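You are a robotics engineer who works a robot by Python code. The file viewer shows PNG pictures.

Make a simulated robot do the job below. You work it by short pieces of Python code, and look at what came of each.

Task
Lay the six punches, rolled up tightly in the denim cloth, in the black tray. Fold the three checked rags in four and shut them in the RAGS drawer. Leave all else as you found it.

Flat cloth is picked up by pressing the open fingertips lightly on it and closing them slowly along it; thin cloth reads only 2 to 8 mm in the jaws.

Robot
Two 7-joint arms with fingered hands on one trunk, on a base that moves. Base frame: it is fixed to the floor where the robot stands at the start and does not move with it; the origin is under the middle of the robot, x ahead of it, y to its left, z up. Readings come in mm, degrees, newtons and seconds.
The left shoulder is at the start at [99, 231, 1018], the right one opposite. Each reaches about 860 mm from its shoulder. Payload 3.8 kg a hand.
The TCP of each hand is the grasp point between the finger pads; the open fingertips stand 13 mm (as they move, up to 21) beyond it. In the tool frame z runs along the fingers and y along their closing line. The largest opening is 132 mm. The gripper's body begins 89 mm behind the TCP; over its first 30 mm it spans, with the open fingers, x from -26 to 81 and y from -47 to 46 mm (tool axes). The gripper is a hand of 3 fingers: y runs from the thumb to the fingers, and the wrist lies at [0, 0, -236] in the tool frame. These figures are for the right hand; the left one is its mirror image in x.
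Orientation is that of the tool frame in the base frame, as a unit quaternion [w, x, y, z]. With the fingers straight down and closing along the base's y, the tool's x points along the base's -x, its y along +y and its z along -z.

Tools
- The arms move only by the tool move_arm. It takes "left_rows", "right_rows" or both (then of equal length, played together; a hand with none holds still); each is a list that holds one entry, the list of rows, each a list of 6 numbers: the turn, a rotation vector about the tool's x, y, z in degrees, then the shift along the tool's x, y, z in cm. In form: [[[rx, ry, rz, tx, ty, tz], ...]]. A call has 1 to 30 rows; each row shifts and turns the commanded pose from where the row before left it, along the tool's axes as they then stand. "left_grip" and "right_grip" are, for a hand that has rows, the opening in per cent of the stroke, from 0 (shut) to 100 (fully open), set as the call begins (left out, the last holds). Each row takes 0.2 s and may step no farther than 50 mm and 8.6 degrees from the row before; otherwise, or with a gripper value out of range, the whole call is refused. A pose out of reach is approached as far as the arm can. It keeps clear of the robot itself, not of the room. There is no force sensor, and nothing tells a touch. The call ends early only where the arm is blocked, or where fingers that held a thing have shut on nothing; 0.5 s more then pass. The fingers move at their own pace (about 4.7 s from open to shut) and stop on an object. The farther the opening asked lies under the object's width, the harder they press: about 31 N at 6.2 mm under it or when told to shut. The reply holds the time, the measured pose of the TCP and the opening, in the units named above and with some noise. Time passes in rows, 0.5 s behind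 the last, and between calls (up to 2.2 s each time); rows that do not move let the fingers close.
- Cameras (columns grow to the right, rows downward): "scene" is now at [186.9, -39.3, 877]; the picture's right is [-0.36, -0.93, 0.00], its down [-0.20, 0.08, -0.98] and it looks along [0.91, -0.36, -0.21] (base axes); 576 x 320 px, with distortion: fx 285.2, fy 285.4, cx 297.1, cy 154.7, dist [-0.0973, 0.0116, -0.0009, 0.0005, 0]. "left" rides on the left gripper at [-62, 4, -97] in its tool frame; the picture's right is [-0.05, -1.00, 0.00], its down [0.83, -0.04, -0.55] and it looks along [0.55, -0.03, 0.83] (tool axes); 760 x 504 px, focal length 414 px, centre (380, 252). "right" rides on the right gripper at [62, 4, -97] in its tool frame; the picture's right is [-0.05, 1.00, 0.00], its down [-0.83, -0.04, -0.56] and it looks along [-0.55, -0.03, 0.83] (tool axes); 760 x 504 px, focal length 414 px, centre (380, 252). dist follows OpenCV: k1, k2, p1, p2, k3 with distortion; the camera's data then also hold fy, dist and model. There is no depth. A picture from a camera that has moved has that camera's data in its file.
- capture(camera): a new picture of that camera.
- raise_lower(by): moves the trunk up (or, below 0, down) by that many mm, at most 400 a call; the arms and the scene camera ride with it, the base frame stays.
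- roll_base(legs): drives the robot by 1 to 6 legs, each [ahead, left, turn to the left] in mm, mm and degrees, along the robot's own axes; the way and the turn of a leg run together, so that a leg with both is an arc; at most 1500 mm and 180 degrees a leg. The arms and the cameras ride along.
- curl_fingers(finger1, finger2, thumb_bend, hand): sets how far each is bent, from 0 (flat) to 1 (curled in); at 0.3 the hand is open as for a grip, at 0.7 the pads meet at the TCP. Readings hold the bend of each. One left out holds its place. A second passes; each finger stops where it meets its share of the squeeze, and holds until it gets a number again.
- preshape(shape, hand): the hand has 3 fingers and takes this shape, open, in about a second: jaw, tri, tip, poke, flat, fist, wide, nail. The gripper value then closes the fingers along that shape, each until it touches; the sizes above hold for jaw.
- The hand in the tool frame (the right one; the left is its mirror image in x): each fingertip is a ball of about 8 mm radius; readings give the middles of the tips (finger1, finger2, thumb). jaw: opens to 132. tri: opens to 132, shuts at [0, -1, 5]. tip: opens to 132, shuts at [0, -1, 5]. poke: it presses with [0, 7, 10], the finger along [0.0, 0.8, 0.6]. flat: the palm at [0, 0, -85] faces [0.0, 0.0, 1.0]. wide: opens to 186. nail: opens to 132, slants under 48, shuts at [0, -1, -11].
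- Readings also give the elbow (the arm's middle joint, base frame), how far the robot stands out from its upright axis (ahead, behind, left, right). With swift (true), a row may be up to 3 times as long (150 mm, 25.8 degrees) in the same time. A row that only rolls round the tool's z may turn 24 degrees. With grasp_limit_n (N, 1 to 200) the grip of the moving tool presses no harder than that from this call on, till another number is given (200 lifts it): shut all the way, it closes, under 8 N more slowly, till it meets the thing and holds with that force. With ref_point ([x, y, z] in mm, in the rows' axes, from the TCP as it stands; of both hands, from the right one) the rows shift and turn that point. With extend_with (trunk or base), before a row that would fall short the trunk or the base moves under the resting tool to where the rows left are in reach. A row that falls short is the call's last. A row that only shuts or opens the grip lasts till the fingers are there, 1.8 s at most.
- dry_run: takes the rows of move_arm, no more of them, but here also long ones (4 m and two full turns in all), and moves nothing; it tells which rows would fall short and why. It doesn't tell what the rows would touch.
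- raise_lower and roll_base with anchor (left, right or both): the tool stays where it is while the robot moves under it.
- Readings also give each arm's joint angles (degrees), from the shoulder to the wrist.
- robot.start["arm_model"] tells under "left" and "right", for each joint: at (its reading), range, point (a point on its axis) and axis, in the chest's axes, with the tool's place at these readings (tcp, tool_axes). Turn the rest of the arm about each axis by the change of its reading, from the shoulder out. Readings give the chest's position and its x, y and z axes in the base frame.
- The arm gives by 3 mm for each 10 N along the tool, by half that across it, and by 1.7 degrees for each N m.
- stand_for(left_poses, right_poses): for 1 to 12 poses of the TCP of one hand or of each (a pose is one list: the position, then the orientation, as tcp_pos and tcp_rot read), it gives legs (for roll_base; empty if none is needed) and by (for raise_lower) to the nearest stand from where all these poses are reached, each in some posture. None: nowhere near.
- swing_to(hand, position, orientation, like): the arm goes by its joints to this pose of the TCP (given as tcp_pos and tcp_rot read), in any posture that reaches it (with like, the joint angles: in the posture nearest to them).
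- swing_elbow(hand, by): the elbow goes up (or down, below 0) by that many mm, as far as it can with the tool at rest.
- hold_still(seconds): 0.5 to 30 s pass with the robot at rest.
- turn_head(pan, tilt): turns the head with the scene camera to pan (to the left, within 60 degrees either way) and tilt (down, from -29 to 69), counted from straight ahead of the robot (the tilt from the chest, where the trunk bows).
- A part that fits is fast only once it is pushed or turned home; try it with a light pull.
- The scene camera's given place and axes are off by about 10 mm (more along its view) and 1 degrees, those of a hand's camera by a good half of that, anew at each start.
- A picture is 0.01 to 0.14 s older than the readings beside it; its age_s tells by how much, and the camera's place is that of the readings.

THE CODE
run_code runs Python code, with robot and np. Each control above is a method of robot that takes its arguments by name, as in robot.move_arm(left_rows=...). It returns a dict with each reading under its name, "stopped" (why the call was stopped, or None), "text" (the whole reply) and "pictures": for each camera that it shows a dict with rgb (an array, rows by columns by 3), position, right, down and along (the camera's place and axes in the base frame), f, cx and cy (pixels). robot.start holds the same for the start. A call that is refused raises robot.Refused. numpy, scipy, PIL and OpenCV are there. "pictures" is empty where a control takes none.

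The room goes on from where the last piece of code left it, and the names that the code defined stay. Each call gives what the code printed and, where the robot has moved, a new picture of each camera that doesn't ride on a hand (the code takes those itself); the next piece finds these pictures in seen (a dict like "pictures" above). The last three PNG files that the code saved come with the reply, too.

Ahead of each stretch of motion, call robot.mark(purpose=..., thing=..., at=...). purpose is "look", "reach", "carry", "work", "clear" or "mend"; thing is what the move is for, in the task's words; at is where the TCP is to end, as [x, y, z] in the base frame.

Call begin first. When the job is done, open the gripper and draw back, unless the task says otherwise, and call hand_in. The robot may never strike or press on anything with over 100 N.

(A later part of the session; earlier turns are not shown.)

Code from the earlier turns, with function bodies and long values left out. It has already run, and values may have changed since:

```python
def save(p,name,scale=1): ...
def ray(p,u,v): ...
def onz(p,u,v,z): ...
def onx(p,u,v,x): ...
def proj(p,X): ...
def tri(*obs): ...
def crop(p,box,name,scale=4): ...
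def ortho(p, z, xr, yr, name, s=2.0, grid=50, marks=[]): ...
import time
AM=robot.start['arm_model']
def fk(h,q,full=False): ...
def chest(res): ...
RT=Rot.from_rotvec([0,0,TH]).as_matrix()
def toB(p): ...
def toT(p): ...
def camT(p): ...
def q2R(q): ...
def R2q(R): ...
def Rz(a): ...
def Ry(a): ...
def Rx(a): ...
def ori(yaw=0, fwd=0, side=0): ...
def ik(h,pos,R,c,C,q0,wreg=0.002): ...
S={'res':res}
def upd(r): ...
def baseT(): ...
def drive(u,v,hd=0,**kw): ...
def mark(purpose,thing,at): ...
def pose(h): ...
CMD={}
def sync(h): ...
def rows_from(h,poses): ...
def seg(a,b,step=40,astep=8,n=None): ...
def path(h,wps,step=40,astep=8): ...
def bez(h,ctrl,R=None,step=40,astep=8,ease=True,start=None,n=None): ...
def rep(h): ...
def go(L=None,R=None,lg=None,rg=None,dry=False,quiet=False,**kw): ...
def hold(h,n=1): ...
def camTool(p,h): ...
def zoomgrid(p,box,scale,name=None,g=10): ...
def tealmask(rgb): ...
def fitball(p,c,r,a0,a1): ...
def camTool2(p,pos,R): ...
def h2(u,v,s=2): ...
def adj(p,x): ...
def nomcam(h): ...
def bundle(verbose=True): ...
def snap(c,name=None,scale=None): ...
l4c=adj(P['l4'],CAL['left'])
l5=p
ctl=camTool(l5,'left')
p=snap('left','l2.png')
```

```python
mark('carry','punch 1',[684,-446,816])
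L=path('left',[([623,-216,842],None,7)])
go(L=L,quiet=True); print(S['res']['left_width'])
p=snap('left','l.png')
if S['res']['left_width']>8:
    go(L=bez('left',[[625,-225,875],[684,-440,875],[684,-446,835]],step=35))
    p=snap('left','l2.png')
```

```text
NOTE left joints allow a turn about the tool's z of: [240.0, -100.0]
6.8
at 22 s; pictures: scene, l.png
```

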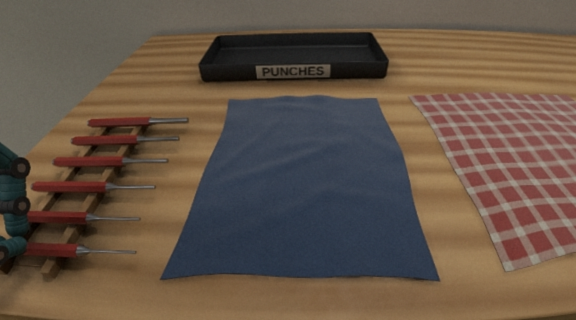

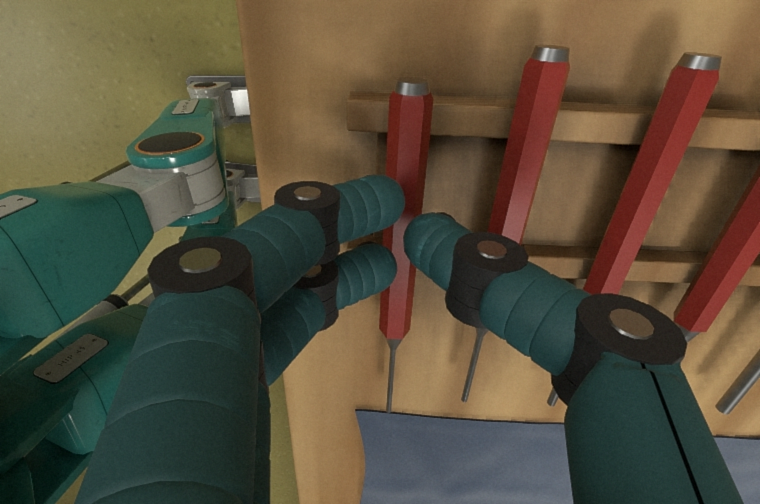

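```python
b=onz(p,412,84,818);t=onz(p,390,411,818);print(b,t)
u1=np.interp(216,[-b[1],-t[1]],[b[0],t[0]]);print(u1)
Rg=ori(90,20); zt=Rg[:,2]
def tcp_for(axis,R,zo=4.3): return np.array(axis,float)-zo*R[:,2]
g=tcp_for([u1,-216,817.8],Rg)
mark('mend','punch 1',g)
go(L=path('left',[(g-22*zt,Rg),(g,Rg,9)],astep=5),lg=24)
p=snap('left','l.png')
go(L=hold('left',3),lg=4,grasp_limit_n=12)
print(S['res']['left_fingertips'])
p=snap('left','l2.png')
```

```text
[ 622.3 -176.4  818. ] [ 625.5 -328.2  818. ]
623.1546437827718
NOTE left joints allow a turn about the tool's z of: [290.0, -90.0]
left at [ 621.7 -215.9  822. ] err [0.1 0.1 0.2] rot err [ 0.1  0.1 -0.2] w 23.7 q [69, 80, -96, 140, -142, 62, 92]
NOTE left joints allow a turn about the tool's z of: [290.0, -90.0]
left at [ 621.5 -215.6  821.9] err [-0.2  0.4  0.1] rot err [ 0.1  0.1 -0.2] w 9.1 q [69, 80, -96, 140, -142, 62, 92]
[[-12.1, 12.1, 5.1], [12.0, 11.9, 5.3], [-0.7, -10.6, 3.7]]
at 26 s; pictures: scene, l.png, l2.png
```

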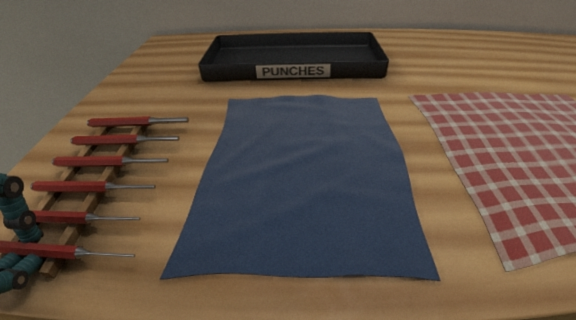

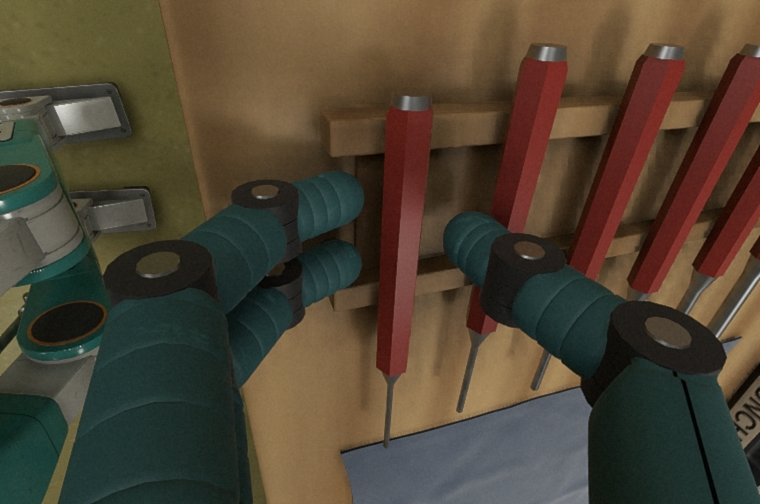

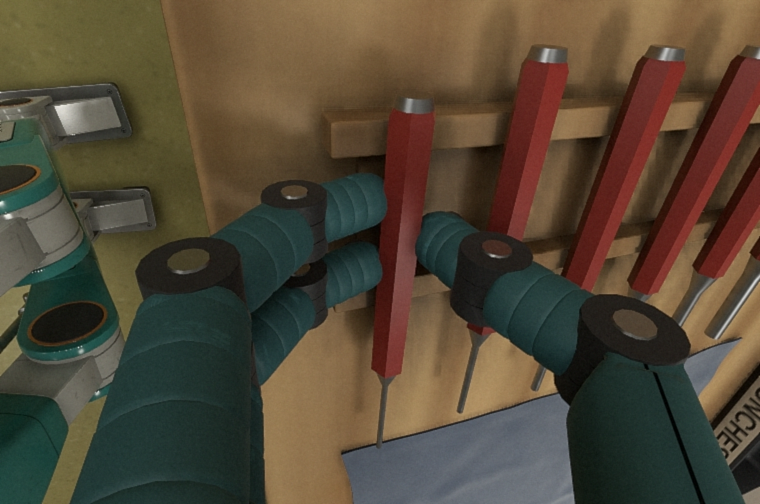

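```python
def upd(r):
    S['res']=r
    if r.get('stopped'): print('STOPPED',r['stopped'])
    for l in r['text'].split('\n'):
        if not any(l.startswith(k) for k in ['t:','left_','right_','trunk','robot x','stands','chest','head','left joints allow','right joints allow']): print('NOTE',l)
    return r
mark('carry','punch 1',[715,-446,820])
go(L=path('left',[(g+[5,0,22],None,7)]))
p=snap('left','l.png')
```

```text
left at [ 626.2 -215.7  844.2] err [-0.4  0.3  0.4] rot err [ 0.2  0.2 -0.2] w 8.6 q [72, 82, -94, 141, -137, 63, 89]
at 27 s; pictures: scene, l.png
```

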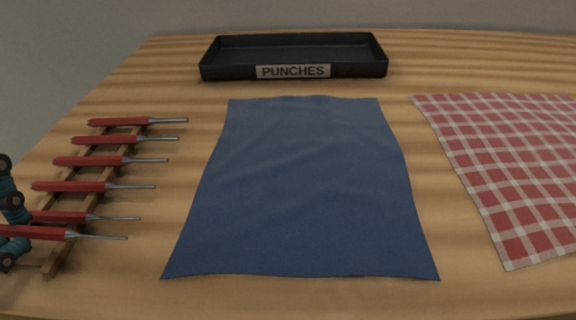

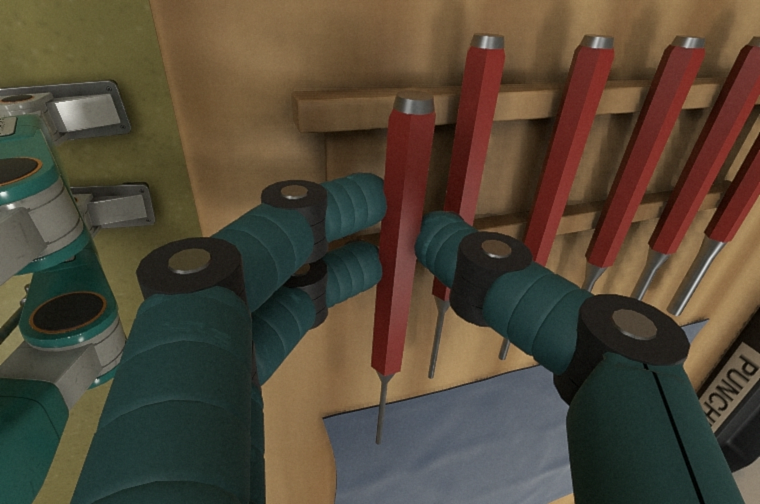

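```python
pl=tcp_for([714,-446,816],Rg)
mark('carry','punch 1',pl)
go(L=bez('left',[[640,-240,870],[714,-446,880],pl+[0,0,8]],step=35)+[(pl+[0,0,3],Rg),(pl,Rg)])
p=snap('left','l.png')
```

```text
left at [ 712.8 -445.9  820.3] err [0.3 0.1 0.3] rot err [ 0.1 -0.1 -0. ] w 7.3 q [82, 36, -90, 111, -127, 76, 100]
at 29 s; pictures: scene, l.png
```

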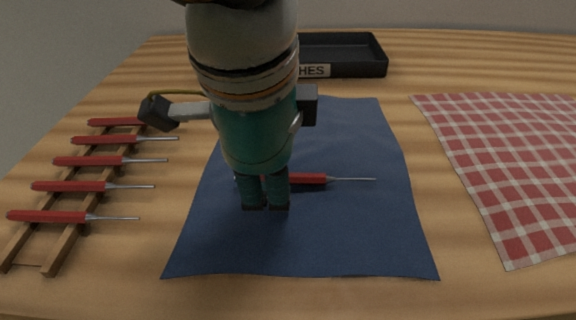

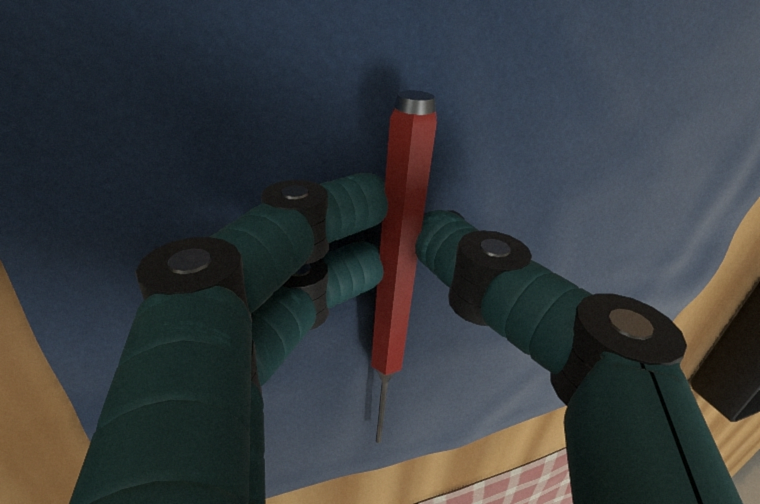

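```python
mark('clear','punch 1',pl+[0,0,25])
go(L=[(pl+[0,0,0.5],Rg),(pl+[0,0,1.5],Rg),(pl+[0,0,3],Rg),(pl+[-3,0,14],Rg),(pl+[-6,0,30],Rg)],lg=24,quiet=True)
pa=snap('left','l.png')
g=tcp_for([660,-216,817.8],Rg)
mark('reach','punch 2',g)
go(L=bez('left',[[700,-420,885],[645,-225,885],g-22*zt],step=40))
p=snap('left','l2.png')
print(onz(p,*proj(p,[660,-216,817.8])[0],817.8),proj(p,[[660,-165,817.8],[660,-321,817.8]]))
```

```text
left at [ 651.4 -215.3  843.1] err [0.4 0.7 0.6] rot err [ 0.2 -0.3 -0.1] w 22.9 q [73, 81, -93, 137, -134, 62, 87]
[ 660.  -216.   817.8] [[412.2  40. ]
 [382.4 398.1]]
at 34 s; pictures: scene, l.png, l2.png
```

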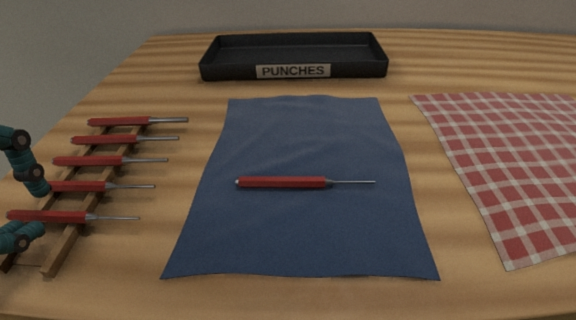

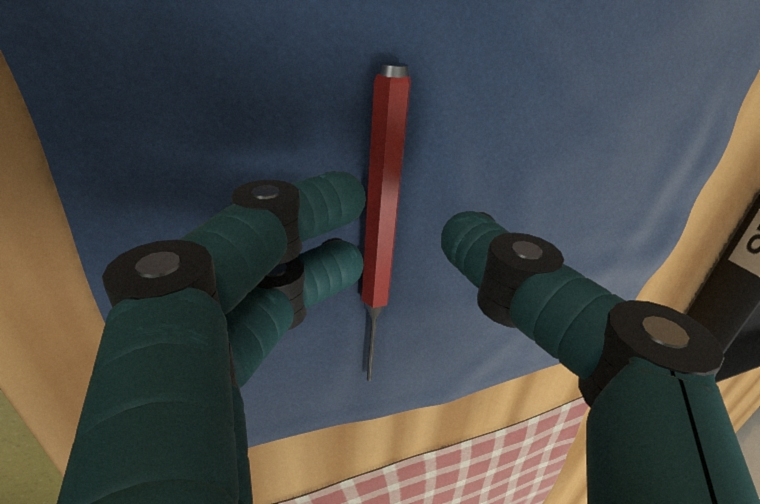

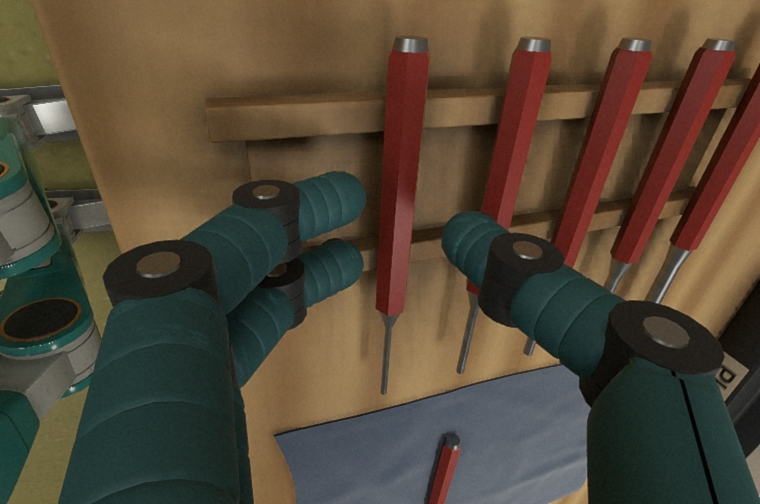

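```python
print(onz(pa,396,68,807),onz(pa,368,380,807))
def grip_punch(g):
    go(L=path('left',[(g,Rg,8)]),quiet=True)
    go(L=hold('left',3),lg=4,grasp_limit_n=12,quiet=True); w=S['res']['left_width']; print('grip',w)
    return w
def carry_punch(g,pl,name):
    mark('carry',name,pl)
    L=path('left',[(g+[0,0,20],None,7)])
    L+=bez('left',[g+[0,-10,50],[pl[0],pl[1],885],pl+[0,0,8]],step=35,start=L[-1])+[(pl+[0,0,3],Rg),(pl,Rg)]
    go(L=L)
w=grip_punch(g)
if 7<w<13:
    pl=tcp_for([698,-457,817],Rg)
    carry_punch(g,pl,'punch 2')
p=snap('left','l.png')
```

```text
[ 717.1 -405.7  807. ] [ 713.2 -558.   807. ]
grip 8.8
left at [ 696.7 -456.8  821.7] err [0.2 0.2 0.7] rot err [ 0.1  0.3 -0. ] w 8.6 q [82, 34, -90, 112, -127, 78, 102]
at 39 s; pictures: scene, l.png
```

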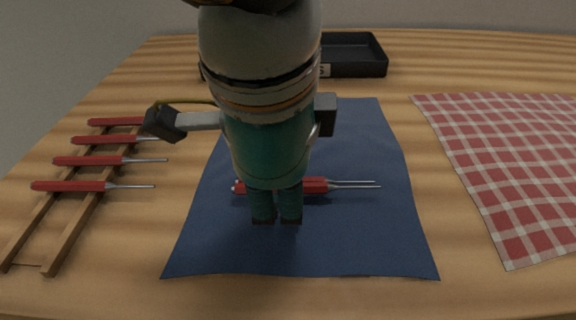

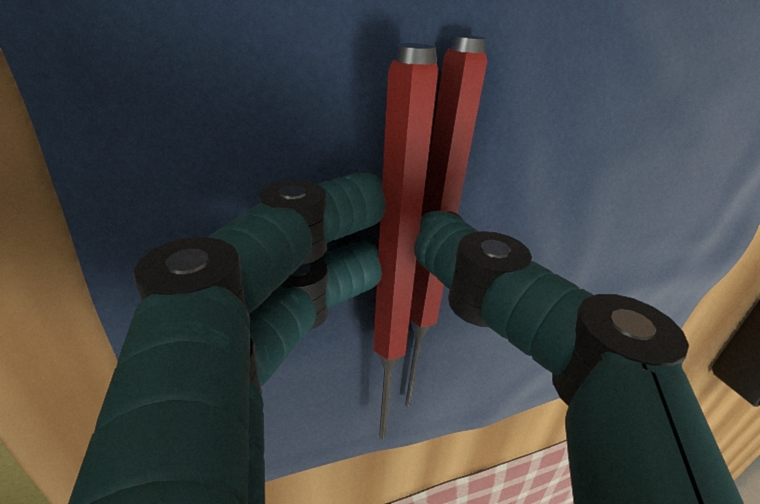

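```python
def release_and_next(pl,name,gnext,nname):
    mark('clear',name,pl+[0,0,25])
    go(L=[(pl+[0,0,0.5],Rg),(pl+[0,0,1.5],Rg),(pl+[0,0,3],Rg),(pl+[-3,0,14],Rg),(pl+[-6,0,30],Rg)],lg=24,quiet=True)
    pa=snap('left','l.png')
    if gnext is not None:
        mark('reach',nname,gnext)
        go(L=bez('left',[[pl[0]-10,-420,890],[gnext[0]-15,-225,885],gnext-22*zt],step=40))
    return pa
g=tcp_for([702,-216,817.8],Rg)
pa=release_and_next(pl+[1.5,0,0],'punch 2',g,'punch 3')
p=snap('left','l2.png'); print(proj(p,[[702,-165,817.8],[702,-321,817.8]]))
ortho(pa,807,(650,780),(-600,-380),'a.png',4,10)
```

```text
left at [ 693.2 -215.4  843.2] err [0.2 0.6 0.7] rot err [ 0.1  0.  -0.1] w 24.7 q [74, 78, -92, 129, -128, 60, 81]
[[413.6  39.4]
 [382.9 397.8]]
at 43 s; pictures: scene, l.png, l2.png, a.png
```

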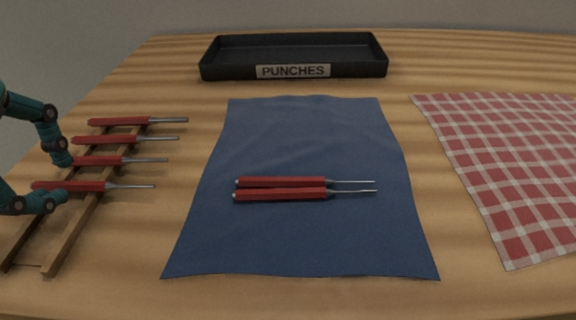

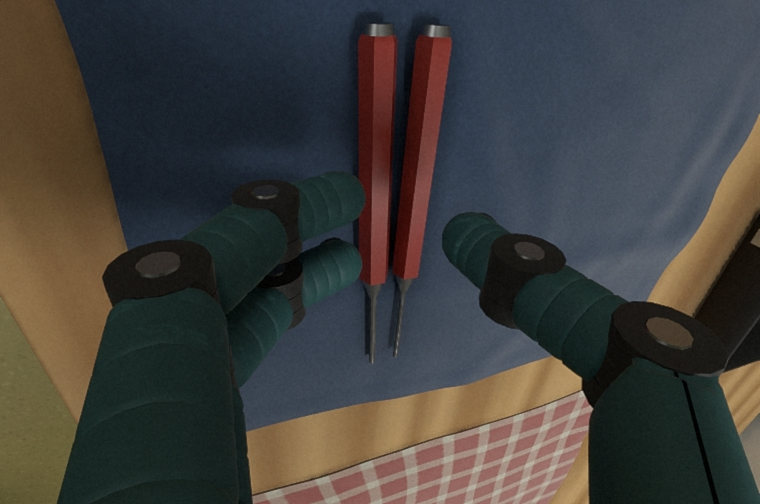

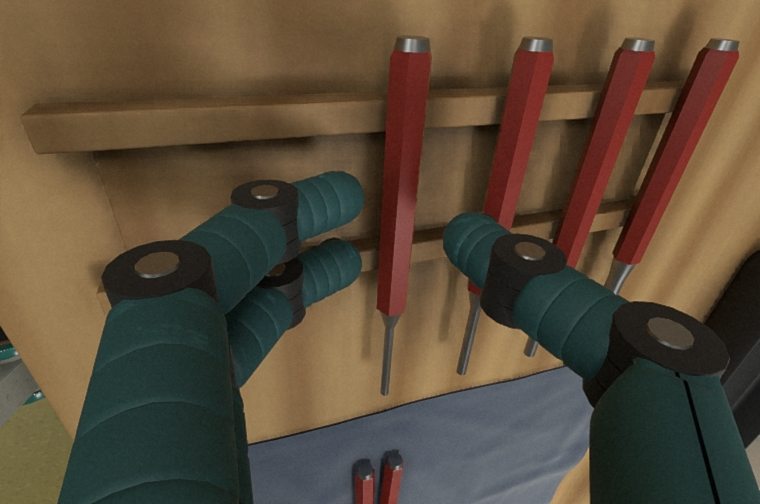

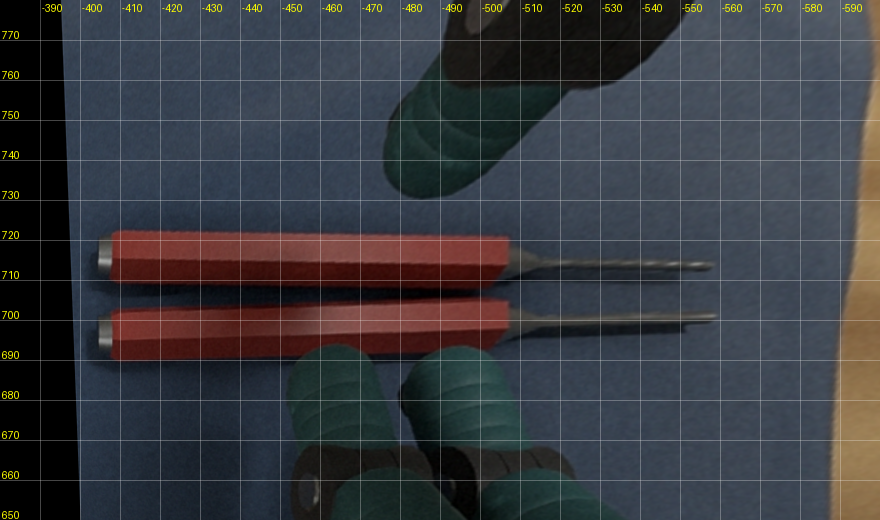

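```python
w=grip_punch(g)
if 7<w<13:
    pl=tcp_for([684.5,-457,817],Rg)
    carry_punch(g,pl,'punch 3')
    g=tcp_for([743.5,-216,817.8],Rg)
    pa=release_and_next(pl,'punch 3',g,'punch 4')
    p=snap('left','l2.png'); print(proj(p,[[743.5,-165,817.8],[743.5,-321,817.8]]))
    ortho(pa,807,(650,780),(-600,-380),'a.png',4,10)
```

```text
grip 10.4
left at [ 682.8 -457.1  821.5] err [-0.2 -0.1  0.5] rot err [ 0.1  0.3 -0. ] w 10.4 q [80, 34, -89, 114, -128, 80, 104]
left at [ 734.  -215.9  843.7] err [-0.5  0.1  1.2] rot err [ 0.1  0.1 -0. ] w 23.9 q [75, 74, -89, 120, -123, 58, 74]
[[415.9  37.8]
 [383.9 396.5]]
at 53 s; pictures: scene, l.png, l2.png, a.png
```

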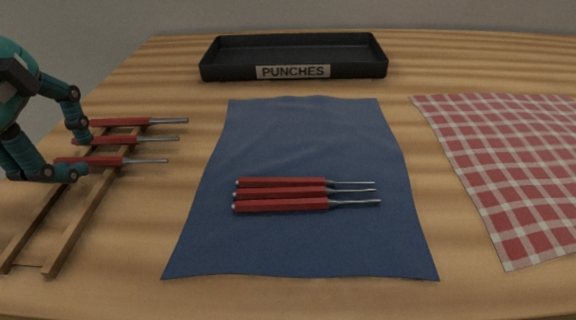

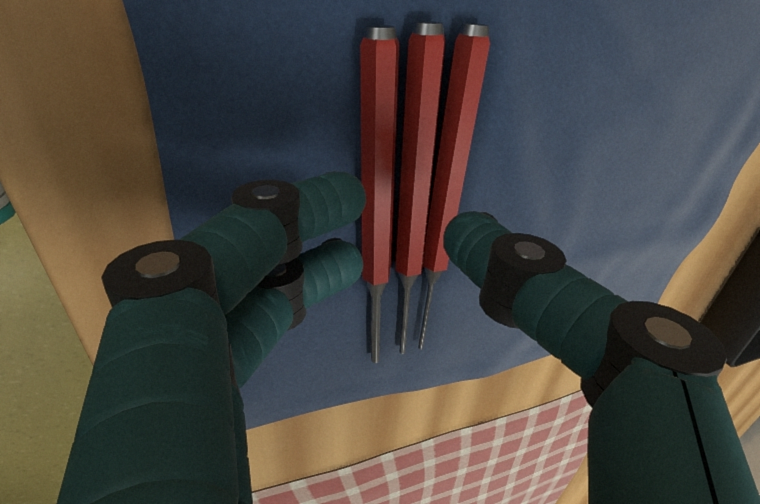

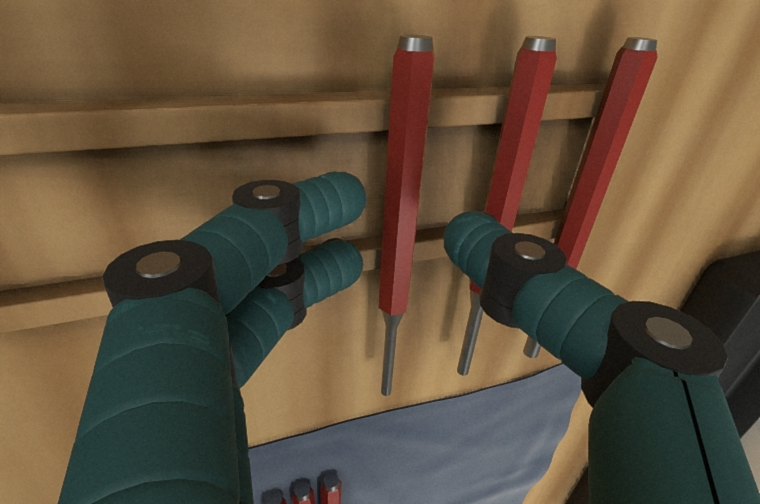

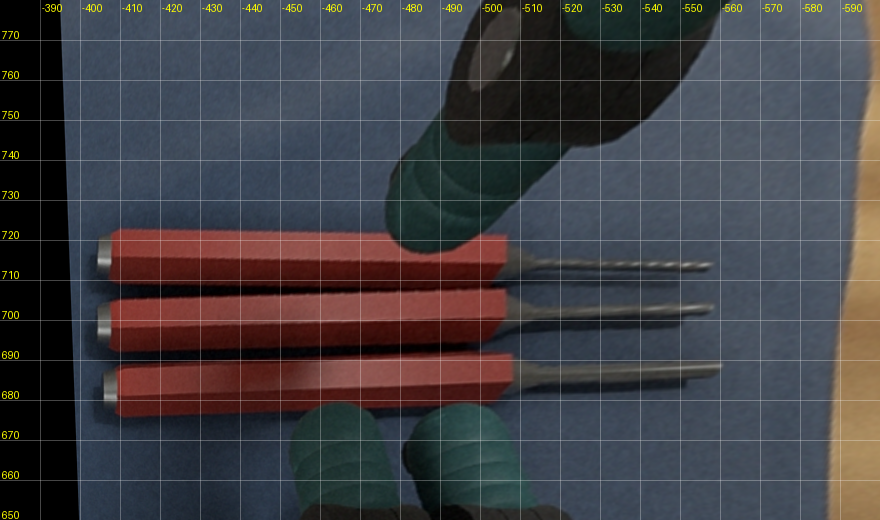

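```python
Rp=ori(90,4)
def carry_punch(g,pl,name,R=Rg):
    mark('carry',name,pl)
    L=path('left',[(g+[0,0,20],None,7)])
    L+=bez('left',[g+[0,-10,50],[pl[0],pl[1],895],pl+[0,0,8]],R,step=35,start=L[-1])+[(pl+[0,0,3],R),(pl,R)]
    go(L=L)
def release_and_next(pl,name,gnext,nname):
    R=CMD['left'][1]
    mark('clear',name,pl+[0,0,25])
    go(L=[(pl+[0,0,0.5],R),(pl+[0,0,1.5],R),(pl+[0,0,3],R),(pl+[-2,0,14],R),(pl+[-3,0,30],R)],lg=24,quiet=True)
    pa=snap('left','l.png')
    if gnext is not None:
        mark('reach',nname,gnext)
        go(L=bez('left',[[pl[0]-10,-420,895],[gnext[0]-15,-225,885],gnext-22*zt],Rg,step=40))
    return pa
w=grip_punch(g)
if 7<w<13:
    pl=tcp_for([707.5,-456,823],Rp)
    carry_punch(g,pl,'punch 4',Rp)
    g=tcp_for([785.3,-216,817.8],Rg)
    pa=release_and_next(pl,'punch 4',g,'punch 5')
    p=snap('left','l2.png'); print(proj(p,[[785.3,-165,817.8],[785.3,-321,817.8]]))
    ortho(pa,810,(650,780),(-600,-380),'a.png',4,10)
```

```text
grip 9.6
left at [ 706.9 -455.9  827.8] err [-0.3  0.1  0.5] rot err [ 0.2 -0.2  0.1] w 9.1 q [84, 34, -87, 99, -104, 74, 85]
left at [ 776.1 -215.7  844.1] err [-0.2  0.3  1.6] rot err [-0.   0.1 -0. ] w 23.7 q [76, 70, -88, 111, -118, 57, 68]
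[[414.1  37.5]
 [383.2 394.6]]
at 63 s; pictures: scene, l.png, l2.png, a.png
```

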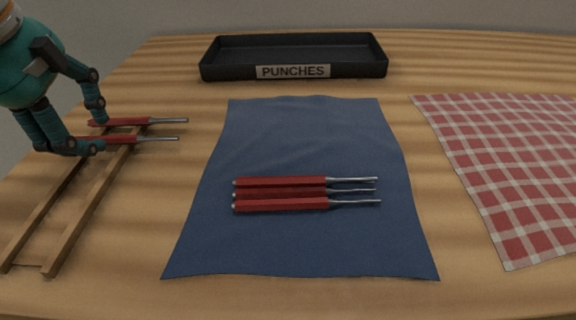

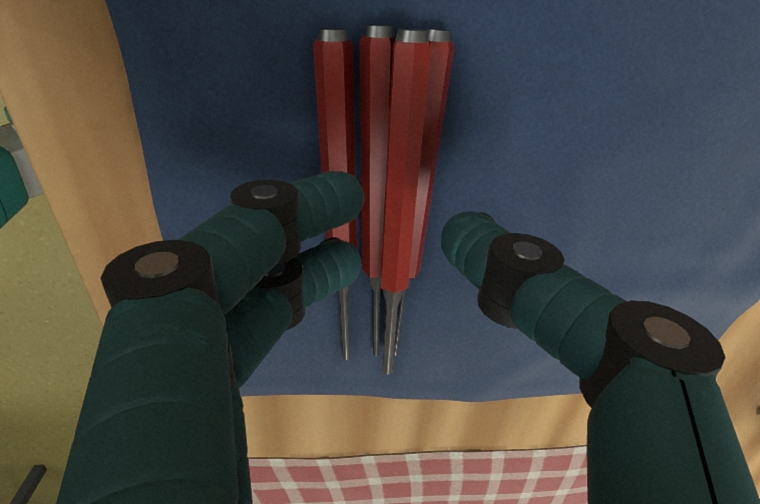

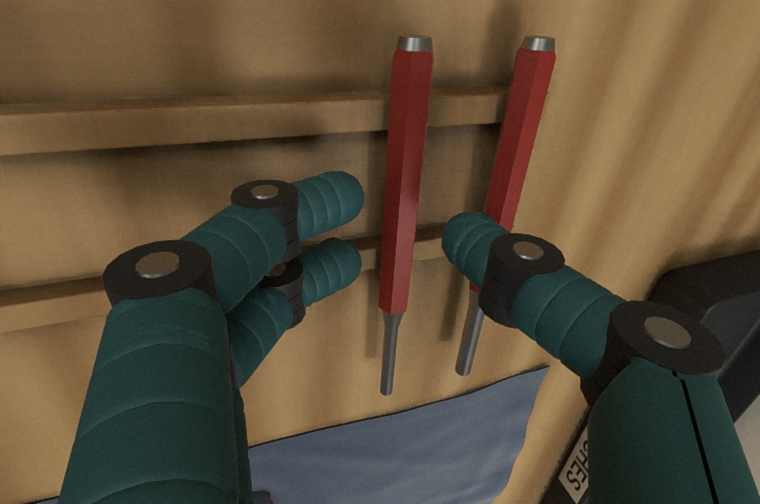

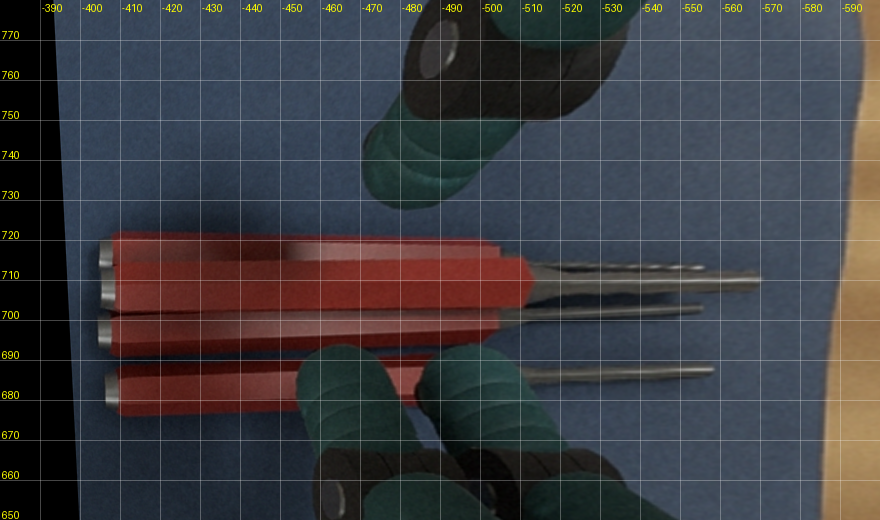

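```python
w=grip_punch(g)
if 7<w<13:
    pl=tcp_for([692.5,-456,826.5],Rg)
    carry_punch(g,pl,'punch 5',Rg)
    g=tcp_for([827,-216.5,817.3],Rg)
    pa=release_and_next(pl,'punch 5',g,'punch 6')
    p=snap('left','l2.png'); print(proj(p,[[827,-165,817.8],[827,-321,817.8]]))
    ortho(pa,814,(650,780),(-600,-380),'a.png',4,10)
```

```text
grip 10.4
left at [ 690.8 -455.7  831.4] err [-0.3  0.3  0.9] rot err [-0.   0.1 -0. ] w 10.4 q [82, 35, -89, 114, -127, 80, 103]
left at [ 818.1 -215.4  843.8] err [0.1 1.1 1.8] rot err [-0.1  0.  -0.1] w 25.7 q [77, 66, -86, 101, -114, 56, 61]
[[413.1  38.4]
 [382.4 395.7]]
at 74 s; pictures: scene, l.png, l2.png, a.png
```

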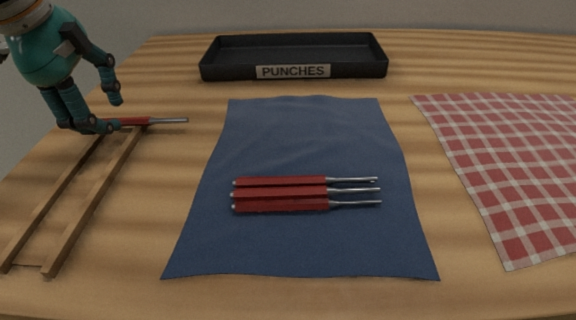

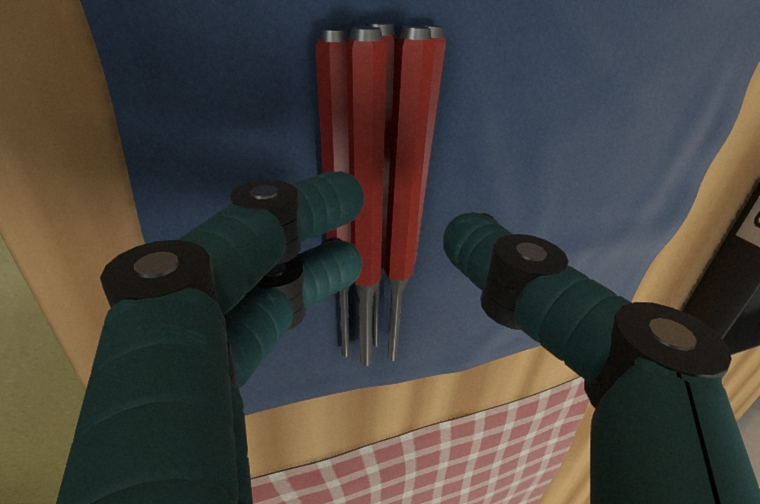

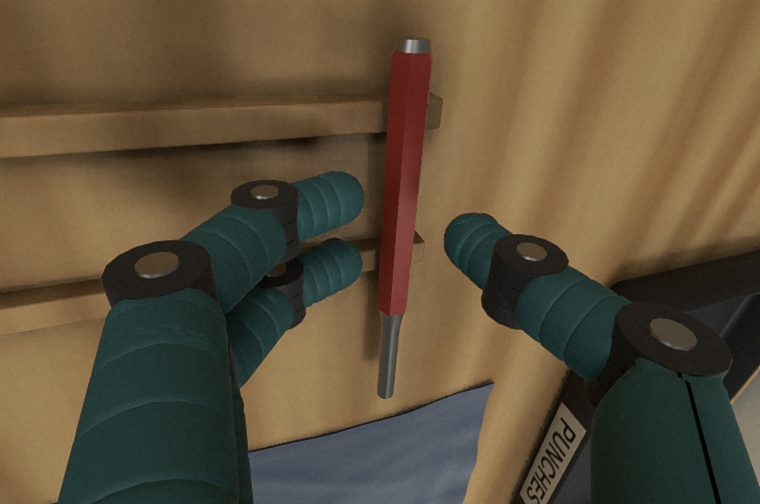

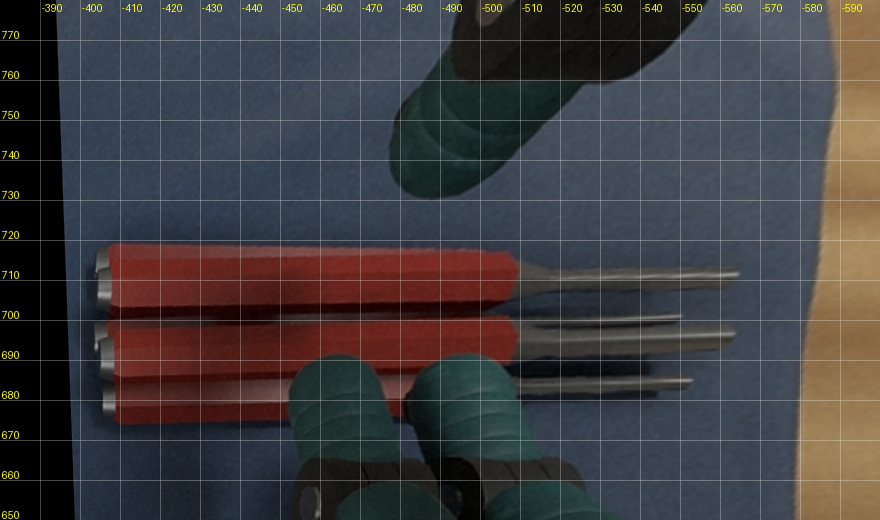

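```python
go(L=path('left',[(g,Rg,8)]),quiet=True)
go(L=hold('left',3),lg=4,grasp_limit_n=14,quiet=True); w=S['res']['left_width']; print(w)
if 7<w<13:
    pl=tcp_for([700.5,-456,832],Rp)
    carry_punch(g,pl,'punch 6',Rp)
    pb=snap('left','l2.png')
    pa=release_and_next(pl,'punch 6',None,None)
    ortho(pa,820,(650,780),(-600,-380),'a.png',4,10)
```

```text
9.6
left at [ 700.3 -455.4  838.5] err [0.1 0.6 2.2] rot err [ 0.2  0.1 -0.1] w 9.6 q [86, 35, -86, 101, -103, 75, 86]
at 83 s; pictures: scene, l2.png, l.png, a.png
```

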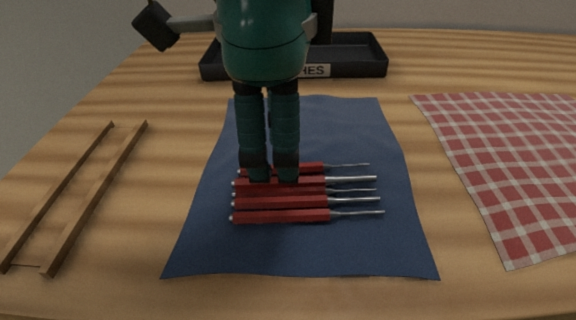

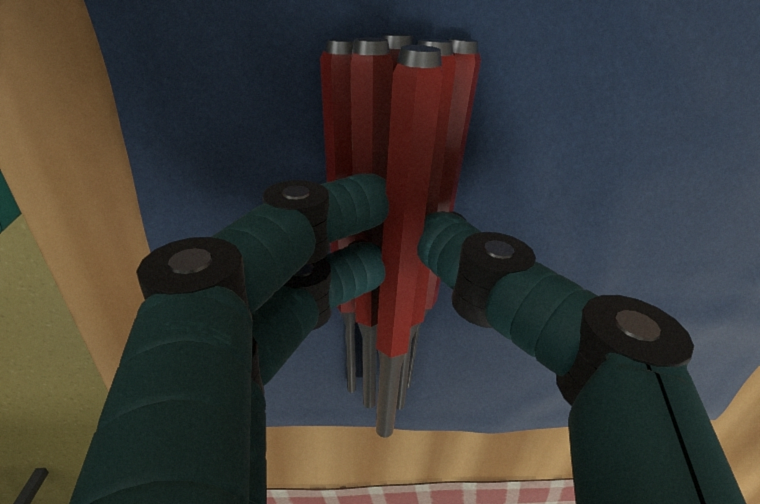

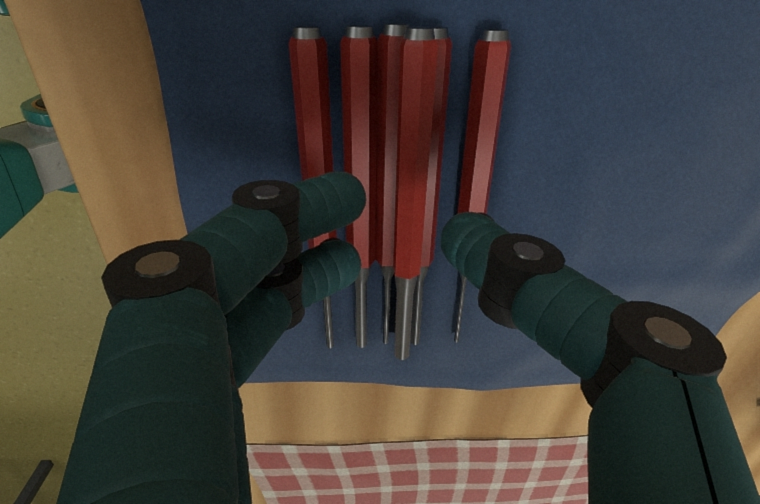

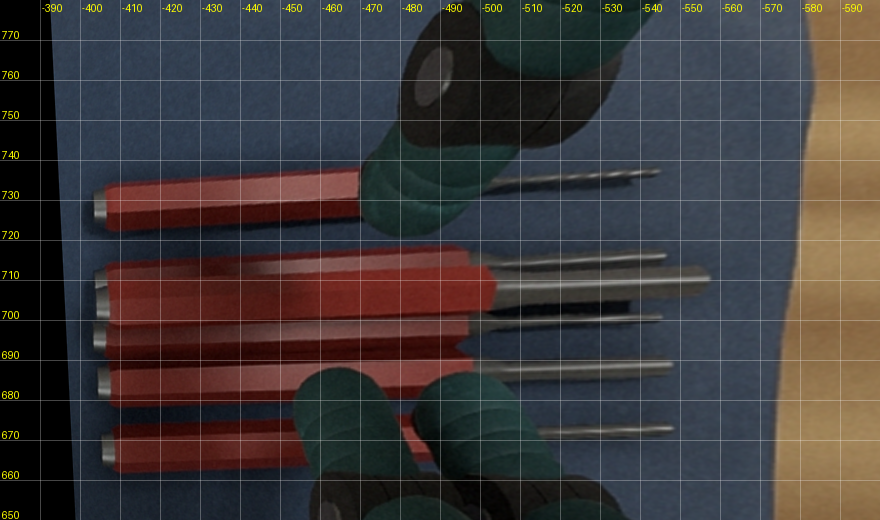

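```python
def chestT():
    c,C=chest(S['res']); return toT(c),RT.T@C
c,C=chestT(); print(c)
ql=np.array(S['res']['left_joint angles'])
rng=np.random.default_rng(0)
for h,pos in (('left',[632,-403,850]),('right',[632,-553,850])):
    lo,hi=np.array(AM[h]['range']).T
    for i in range(10):
        q0=ql*np.array([1,1,-1,1,-1,1,-1]) if (i==0 and h=='right') else (ql if i==0 else rng.uniform(lo*0.7,hi*0.7))
        q,e=ik(h,pos,ori(90),c,C,q0)
        if e<1: print(h,i,q.round(),(c+C@fk(h,q,True)[2][3]).round())
s=snap('scene'); ortho(s,801,(560,960),(-680,-280),'a.png',2.5,20)
```

```text
[ 275.8 -483.1 1182.8]
left 0 [  83.   46.  -86.  119. -102.   76.   92.] [ 613. -115. 1164.]
left 1 [ 133.   19. -145.  117.  -58.   15.   78.] [ 589. -318. 1370.]
left 2 [  49.   30.  -47.  118. -123.  113.   77.] [ 543. -136.  985.]
left 5 [  52.   33.  -50.  118. -121.  110.   79.] [ 552. -128. 1000.]
left 6 [  49.   30.  -47.  118. -123.  113.   77.] [ 543. -136.  985.]
left 7 [ 65.  41. -65. 118.  69. -95. -94.] [ 585. -108. 1071.]
left 8 [ 68.  42. -69. 119.  71. -92. -93.] [ 591. -107. 1087.]
left 9 [  55.   35.  -54.  118.   62. -106.  -99.] [ 562. -120. 1020.]
right 2 [  87.   44.  -89.  118. -101.   74.   93.] [ 618. -838. 1175.]
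right 3 [  98.   42. -103.  117.  -96.   62.   95.] [ 626. -815. 1231.]
right 4 [  56.   33.  -54.  117. -118.  106.   82.] [ 565. -836. 1017.]
right 9 [  50.   29.  -48.  117.   56. -113. -103.] [ 547. -821.  985.]
at 83 s; pictures: a.png
```

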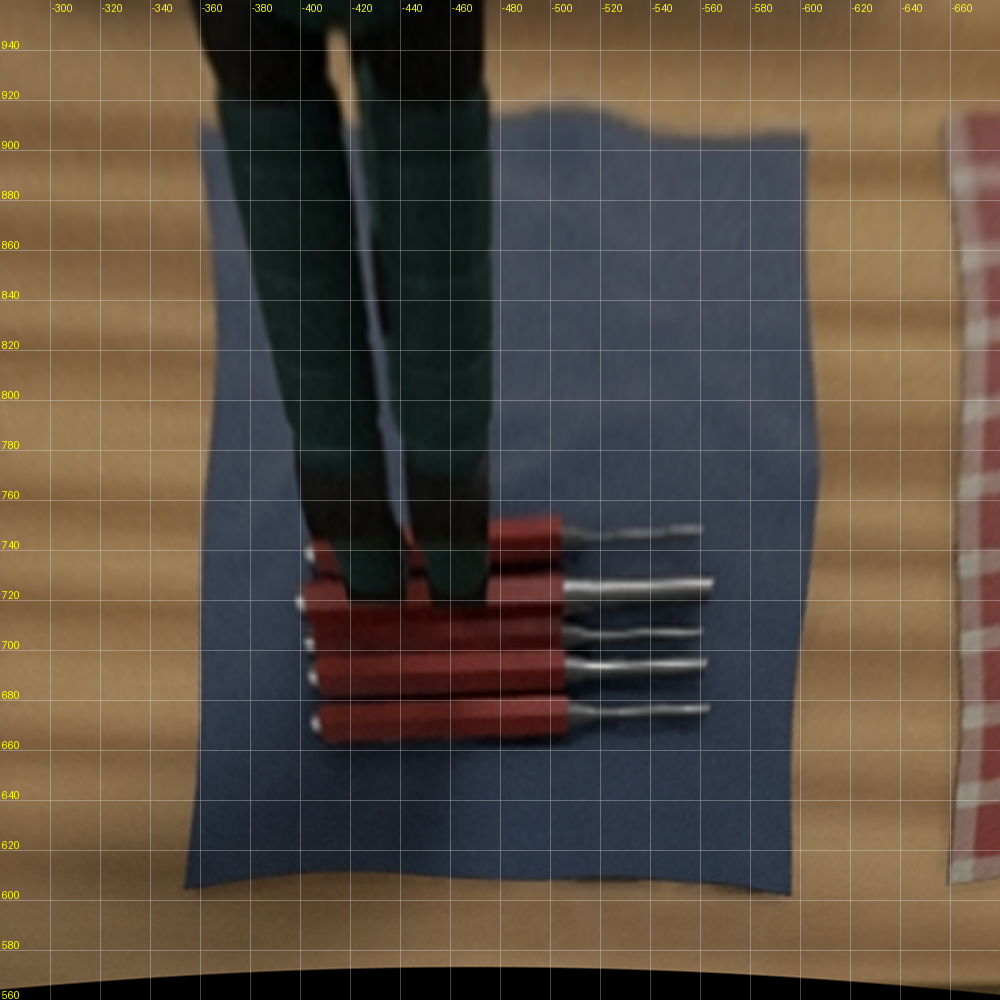

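```python
Rv=ori(90)
sync('left')
mark('reach','denim cloth',[631,-403,835])
go(L=bez('left',[[660,-425,868],[631,-403,835]],Rv,step=30),lg=24)
def swing(h,pos,R,like=None):
    kw={} if like is None else {'like':[float(x) for x in like]}
    r=upd(robot.swing_to(hand=h,position=[float(x) for x in toB(pos)],orientation=R2q(RT@R),**kw)); CMD[h]=(np.array(pos,float),R); rep(h); return r
mark('reach','denim cloth',[630,-556,900])
swing('right',[630,-562,905],Rv,[83,46,-86,119,-102,76,92])
pl_=snap('left','l.png');pr_=snap('right','r.png')
```

```text
left at [ 630.6 -403.4  835.4] err [-0.4 -0.4  0.4] rot err [-0.1 -0.1 -0. ] w 24.4 q [82, 45, -87, 118, -105, 76, 92]
right at [ 630.4 -561.9  905.5] err [0.4 0.1 0.5] rot err [ 0.  -0.2  0.1] w 131.8 q [87, 48, -81, 122, -96, 81, 92]
at 88 s; pictures: scene, l.png, r.png
```

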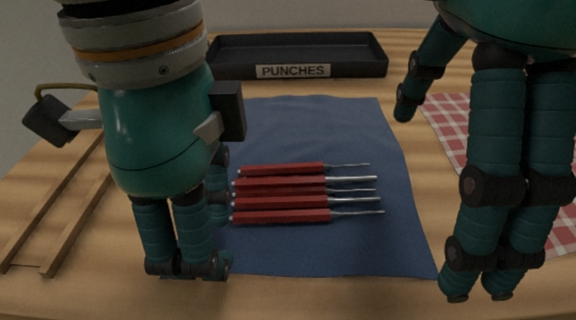

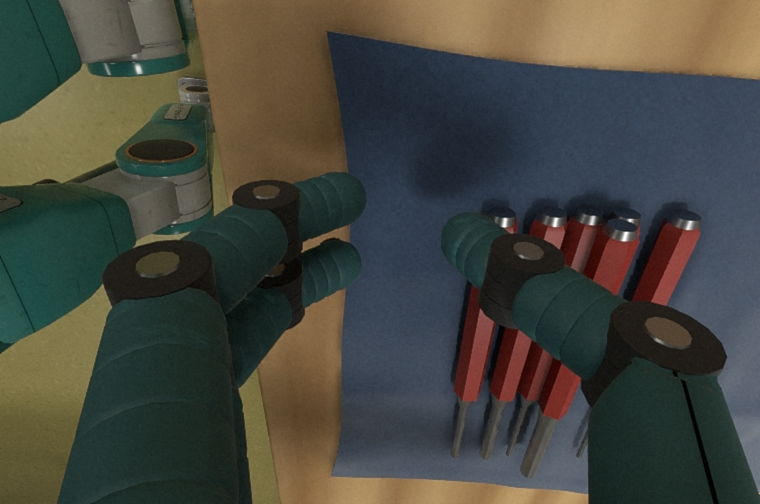

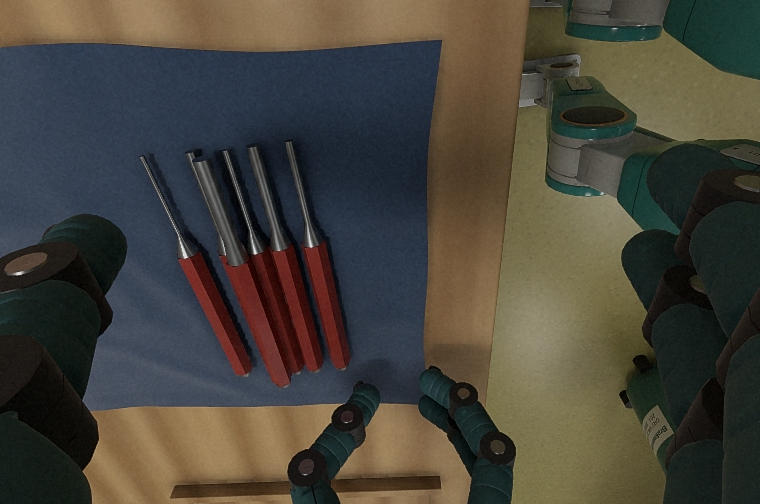

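```python
for z in (798,801,804):
    a=onz(pl_,327,31,z);b=onz(pl_,333,476,z); print('L',z,a,b,np.linalg.norm(a-b).round(1),onz(pl_,347,165,z),onz(pl_,344,330,z))
    a=onz(pr_,441,40,z);b=onz(pr_,421,403,z); print('R',z,a,b,np.linalg.norm(a-b).round(1),onz(pr_,430,140,z),onz(pr_,428,200,z))
print('NR',tri((pl_,333,476),(pr_,441,40)))
for a,b in [((456,457),(289,141)),((485,458),(252,145)),((526,476),(200,160))]: print(tri((pl_,*a),(pr_,*b)))
for a,b in [((456,457),(331,347)),((485,458),(362,346)),((526,476),(402,358)),((502,213),(306,29)),((684,215),(494,32))]: print('LL',tri((pl_,*a),(pa,*b)))
pos,R=pose('left')
for t,uv in zip(S['res']['left_fingertips'],[(429,408),(433,381),(366,396)]):
    X=pos+R@np.array(t); print(X,proj(pr_,X),uv)
```

```text
L 798 [ 605.5 -353.2  798. ] [ 604.3 -602.2  798. ] 248.9 [ 611.8 -395.1  798. ] [ 610.9 -475.4  798. ]
R 798 [ 601.8 -596.   798. ] [ 609.4 -356.5  798. ] 239.7 [ 605.7 -553.5  798. ] [ 606.3 -521.9  798. ]
L 801 [ 605.9 -352.9  801. ] [ 604.6 -596.5  801. ] 243.6 [ 612.  -393.9  801. ] [ 611.1 -472.5  801. ]
R 801 [ 602.1 -596.4  801. ] [ 609.6 -360.5  801. ] 236.0 [ 606.  -554.5  801. ] [ 606.6 -523.4  801. ]
L 804 [ 606.2 -352.6  804. ] [ 605.  -590.8  804. ] 238.2 [ 612.2 -392.7  804. ] [ 611.3 -469.6  804. ]
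R 804 [ 602.5 -596.7  804. ] [ 609.9 -364.5  804. ] 232.3 [ 606.3 -555.5  804. ] [ 606.8 -524.9  804. ]
NR (array([ 603.4, -596.4,  801.2]), [1.3, 1.3])
(array([ 672.4, -559.1,  807.7]), [1.8, 1.8])
(array([ 689. , -558.3,  808.3]), [1.3, 1.3])
(array([ 709.1, -556.2,  818.8]), [0.6, 0.6])
LL (array([ 673.4, -558.3,  809.2]), [0.7, 0.7])
LL (array([ 690. , -558.5,  808.7]), [0.3, 0.3])
LL (array([ 710.8, -559. ,  817.5]), [0.0, 0.0])
LL (array([ 666.9, -406.6,  807.6]), [0.6, 0.6])
LL (array([ 732.7, -404.7,  805.9]), [0.5, 0.5])
[ 611.8 -391.2  830.5] [[421.1 412.1]] (429, 408)
[ 611.3 -415.4  829.9] [[422.  385.9]] (433, 381)
[ 652.1 -403.7  831.8] [[355.1 402.9]] (366, 396)
at 88 s; pictures: none, as the robot has not moved
```

```python
sync('left');sync('right')
mark('reach','denim cloth',[630,-556,813])
Rr=bez('right',[[630,-556,860],[630,-556,824]],Rv,step=7)
Ll=bez('left',[[635.5,-390,835],[635.5,-390,824]],Rv,n=len(Rr))
go(L=Ll,R=Rr,lg=24,rg=24)
go(L=path('left',[([635.5,-390,813],None,4)]),R=path('right',[([630,-556,812.5],None,4)]))
print(S['res']['left_fingertips'],S['res']['right_fingertips'])
pl_=snap('left','l.png');pr_=snap('right','r.png')
```

```text
left at [ 635.9 -390.2  824.7] err [ 0.4 -0.2  0.7] rot err [-0.1 -0.1 -0. ] w 24.4 q [81, 46, -88, 118, -106, 74, 90]
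right at [ 629.8 -556.2  823.3] err [-0.2 -0.2 -0.7] rot err [-0.   0.2 -0.2] w 23.4 q [79, 43, -86, 116, -106, 76, 92]
left at [ 635.5 -390.2  815.2] err [-0.  -0.2  2.2] rot err [ 0.1 -0.1 -0.2] w 24.7 q [80, 46, -89, 116, -107, 73, 90]
right at [ 629.4 -556.1  814.5] err [-0.6 -0.1  2. ] rot err [ 0.1  0.1 -0.2] w 23.9 q [78, 42, -87, 115, -107, 76, 92]
[[-12.3, 19.1, 5.1], [11.9, 19.6, 5.7], [0.2, -21.2, 3.8]] [[11.7, 20.0, 5.0], [-12.2, 19.7, 5.7], [0.1, -21.1, 4.2]]
at 93 s; pictures: scene, l.png, r.png
```

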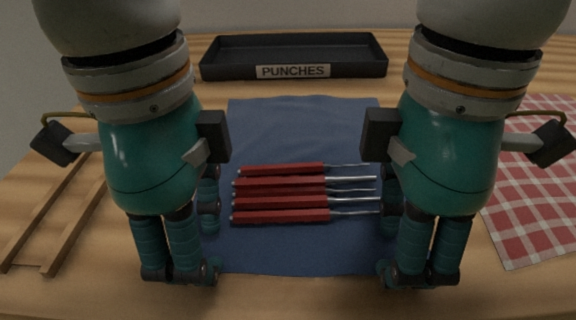

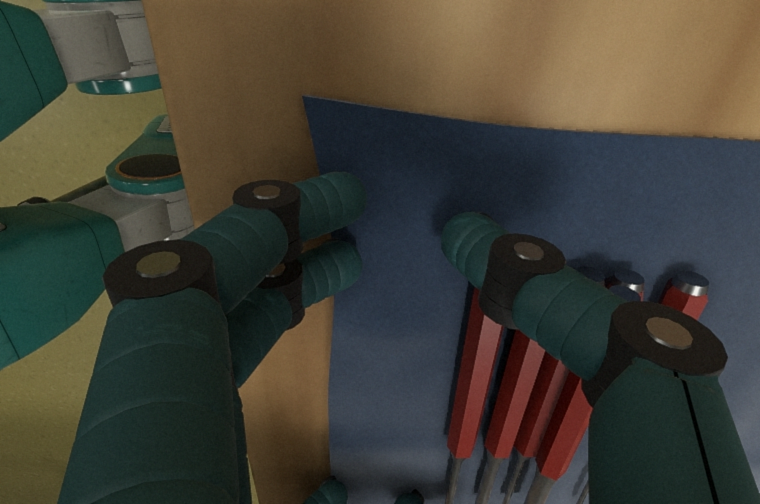

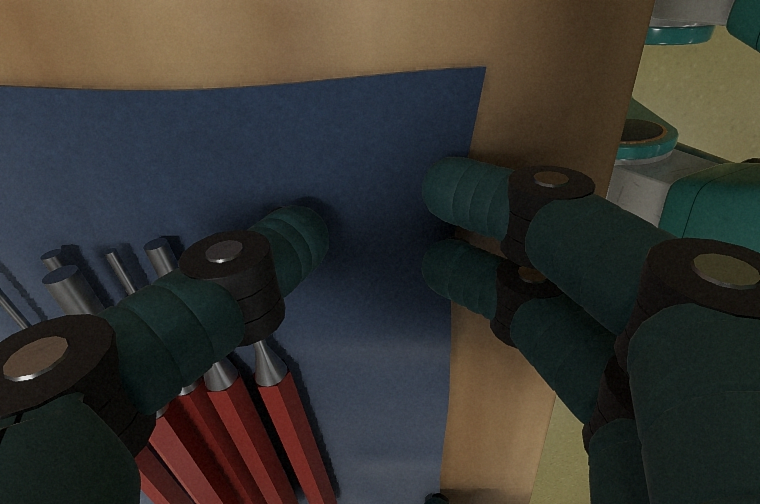

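```python
mark('work','denim cloth',[638,-556,812.5])
Ll=seg(CMD['left'],([643.5,-390,812.5],Rv),n=4)+[([643.5,-390,812.5],Rv)]*2
Rr=seg(CMD['right'],([638,-556,812],Rv),n=4)+[([638,-556,812],Rv)]*2
t0=time.time()
go(L=Ll,R=Rr,lg=0,rg=0,grasp_limit_n=20)
print(S['res']['left_fingertips'],S['res']['right_fingertips'],time.time()-t0)
pl_=snap('left','l.png');pr_=snap('right','r.png')
```

```text
left at [ 643.8 -390.5  816. ] err [ 0.3 -0.5  3.5] rot err [ 0.  -0.3 -0.2] w 0.0 q [80, 46, -89, 115, -106, 73, 88]
right at [ 637.3 -554.8  815.2] err [-0.7  1.2  3.2] rot err [ 0.4 -0.1 -0. ] w 0.0 q [79, 42, -86, 114, -107, 76, 90]
[[-12.2, 2.7, 5.1], [11.9, 3.4, 4.6], [0.2, -9.2, 3.7]] [[12.8, 3.9, 5.3], [-12.0, 3.6, 5.7], [-0.3, -8.7, 4.8]] 15.417242050170898
at 95 s; pictures: scene, l.png, r.png
```

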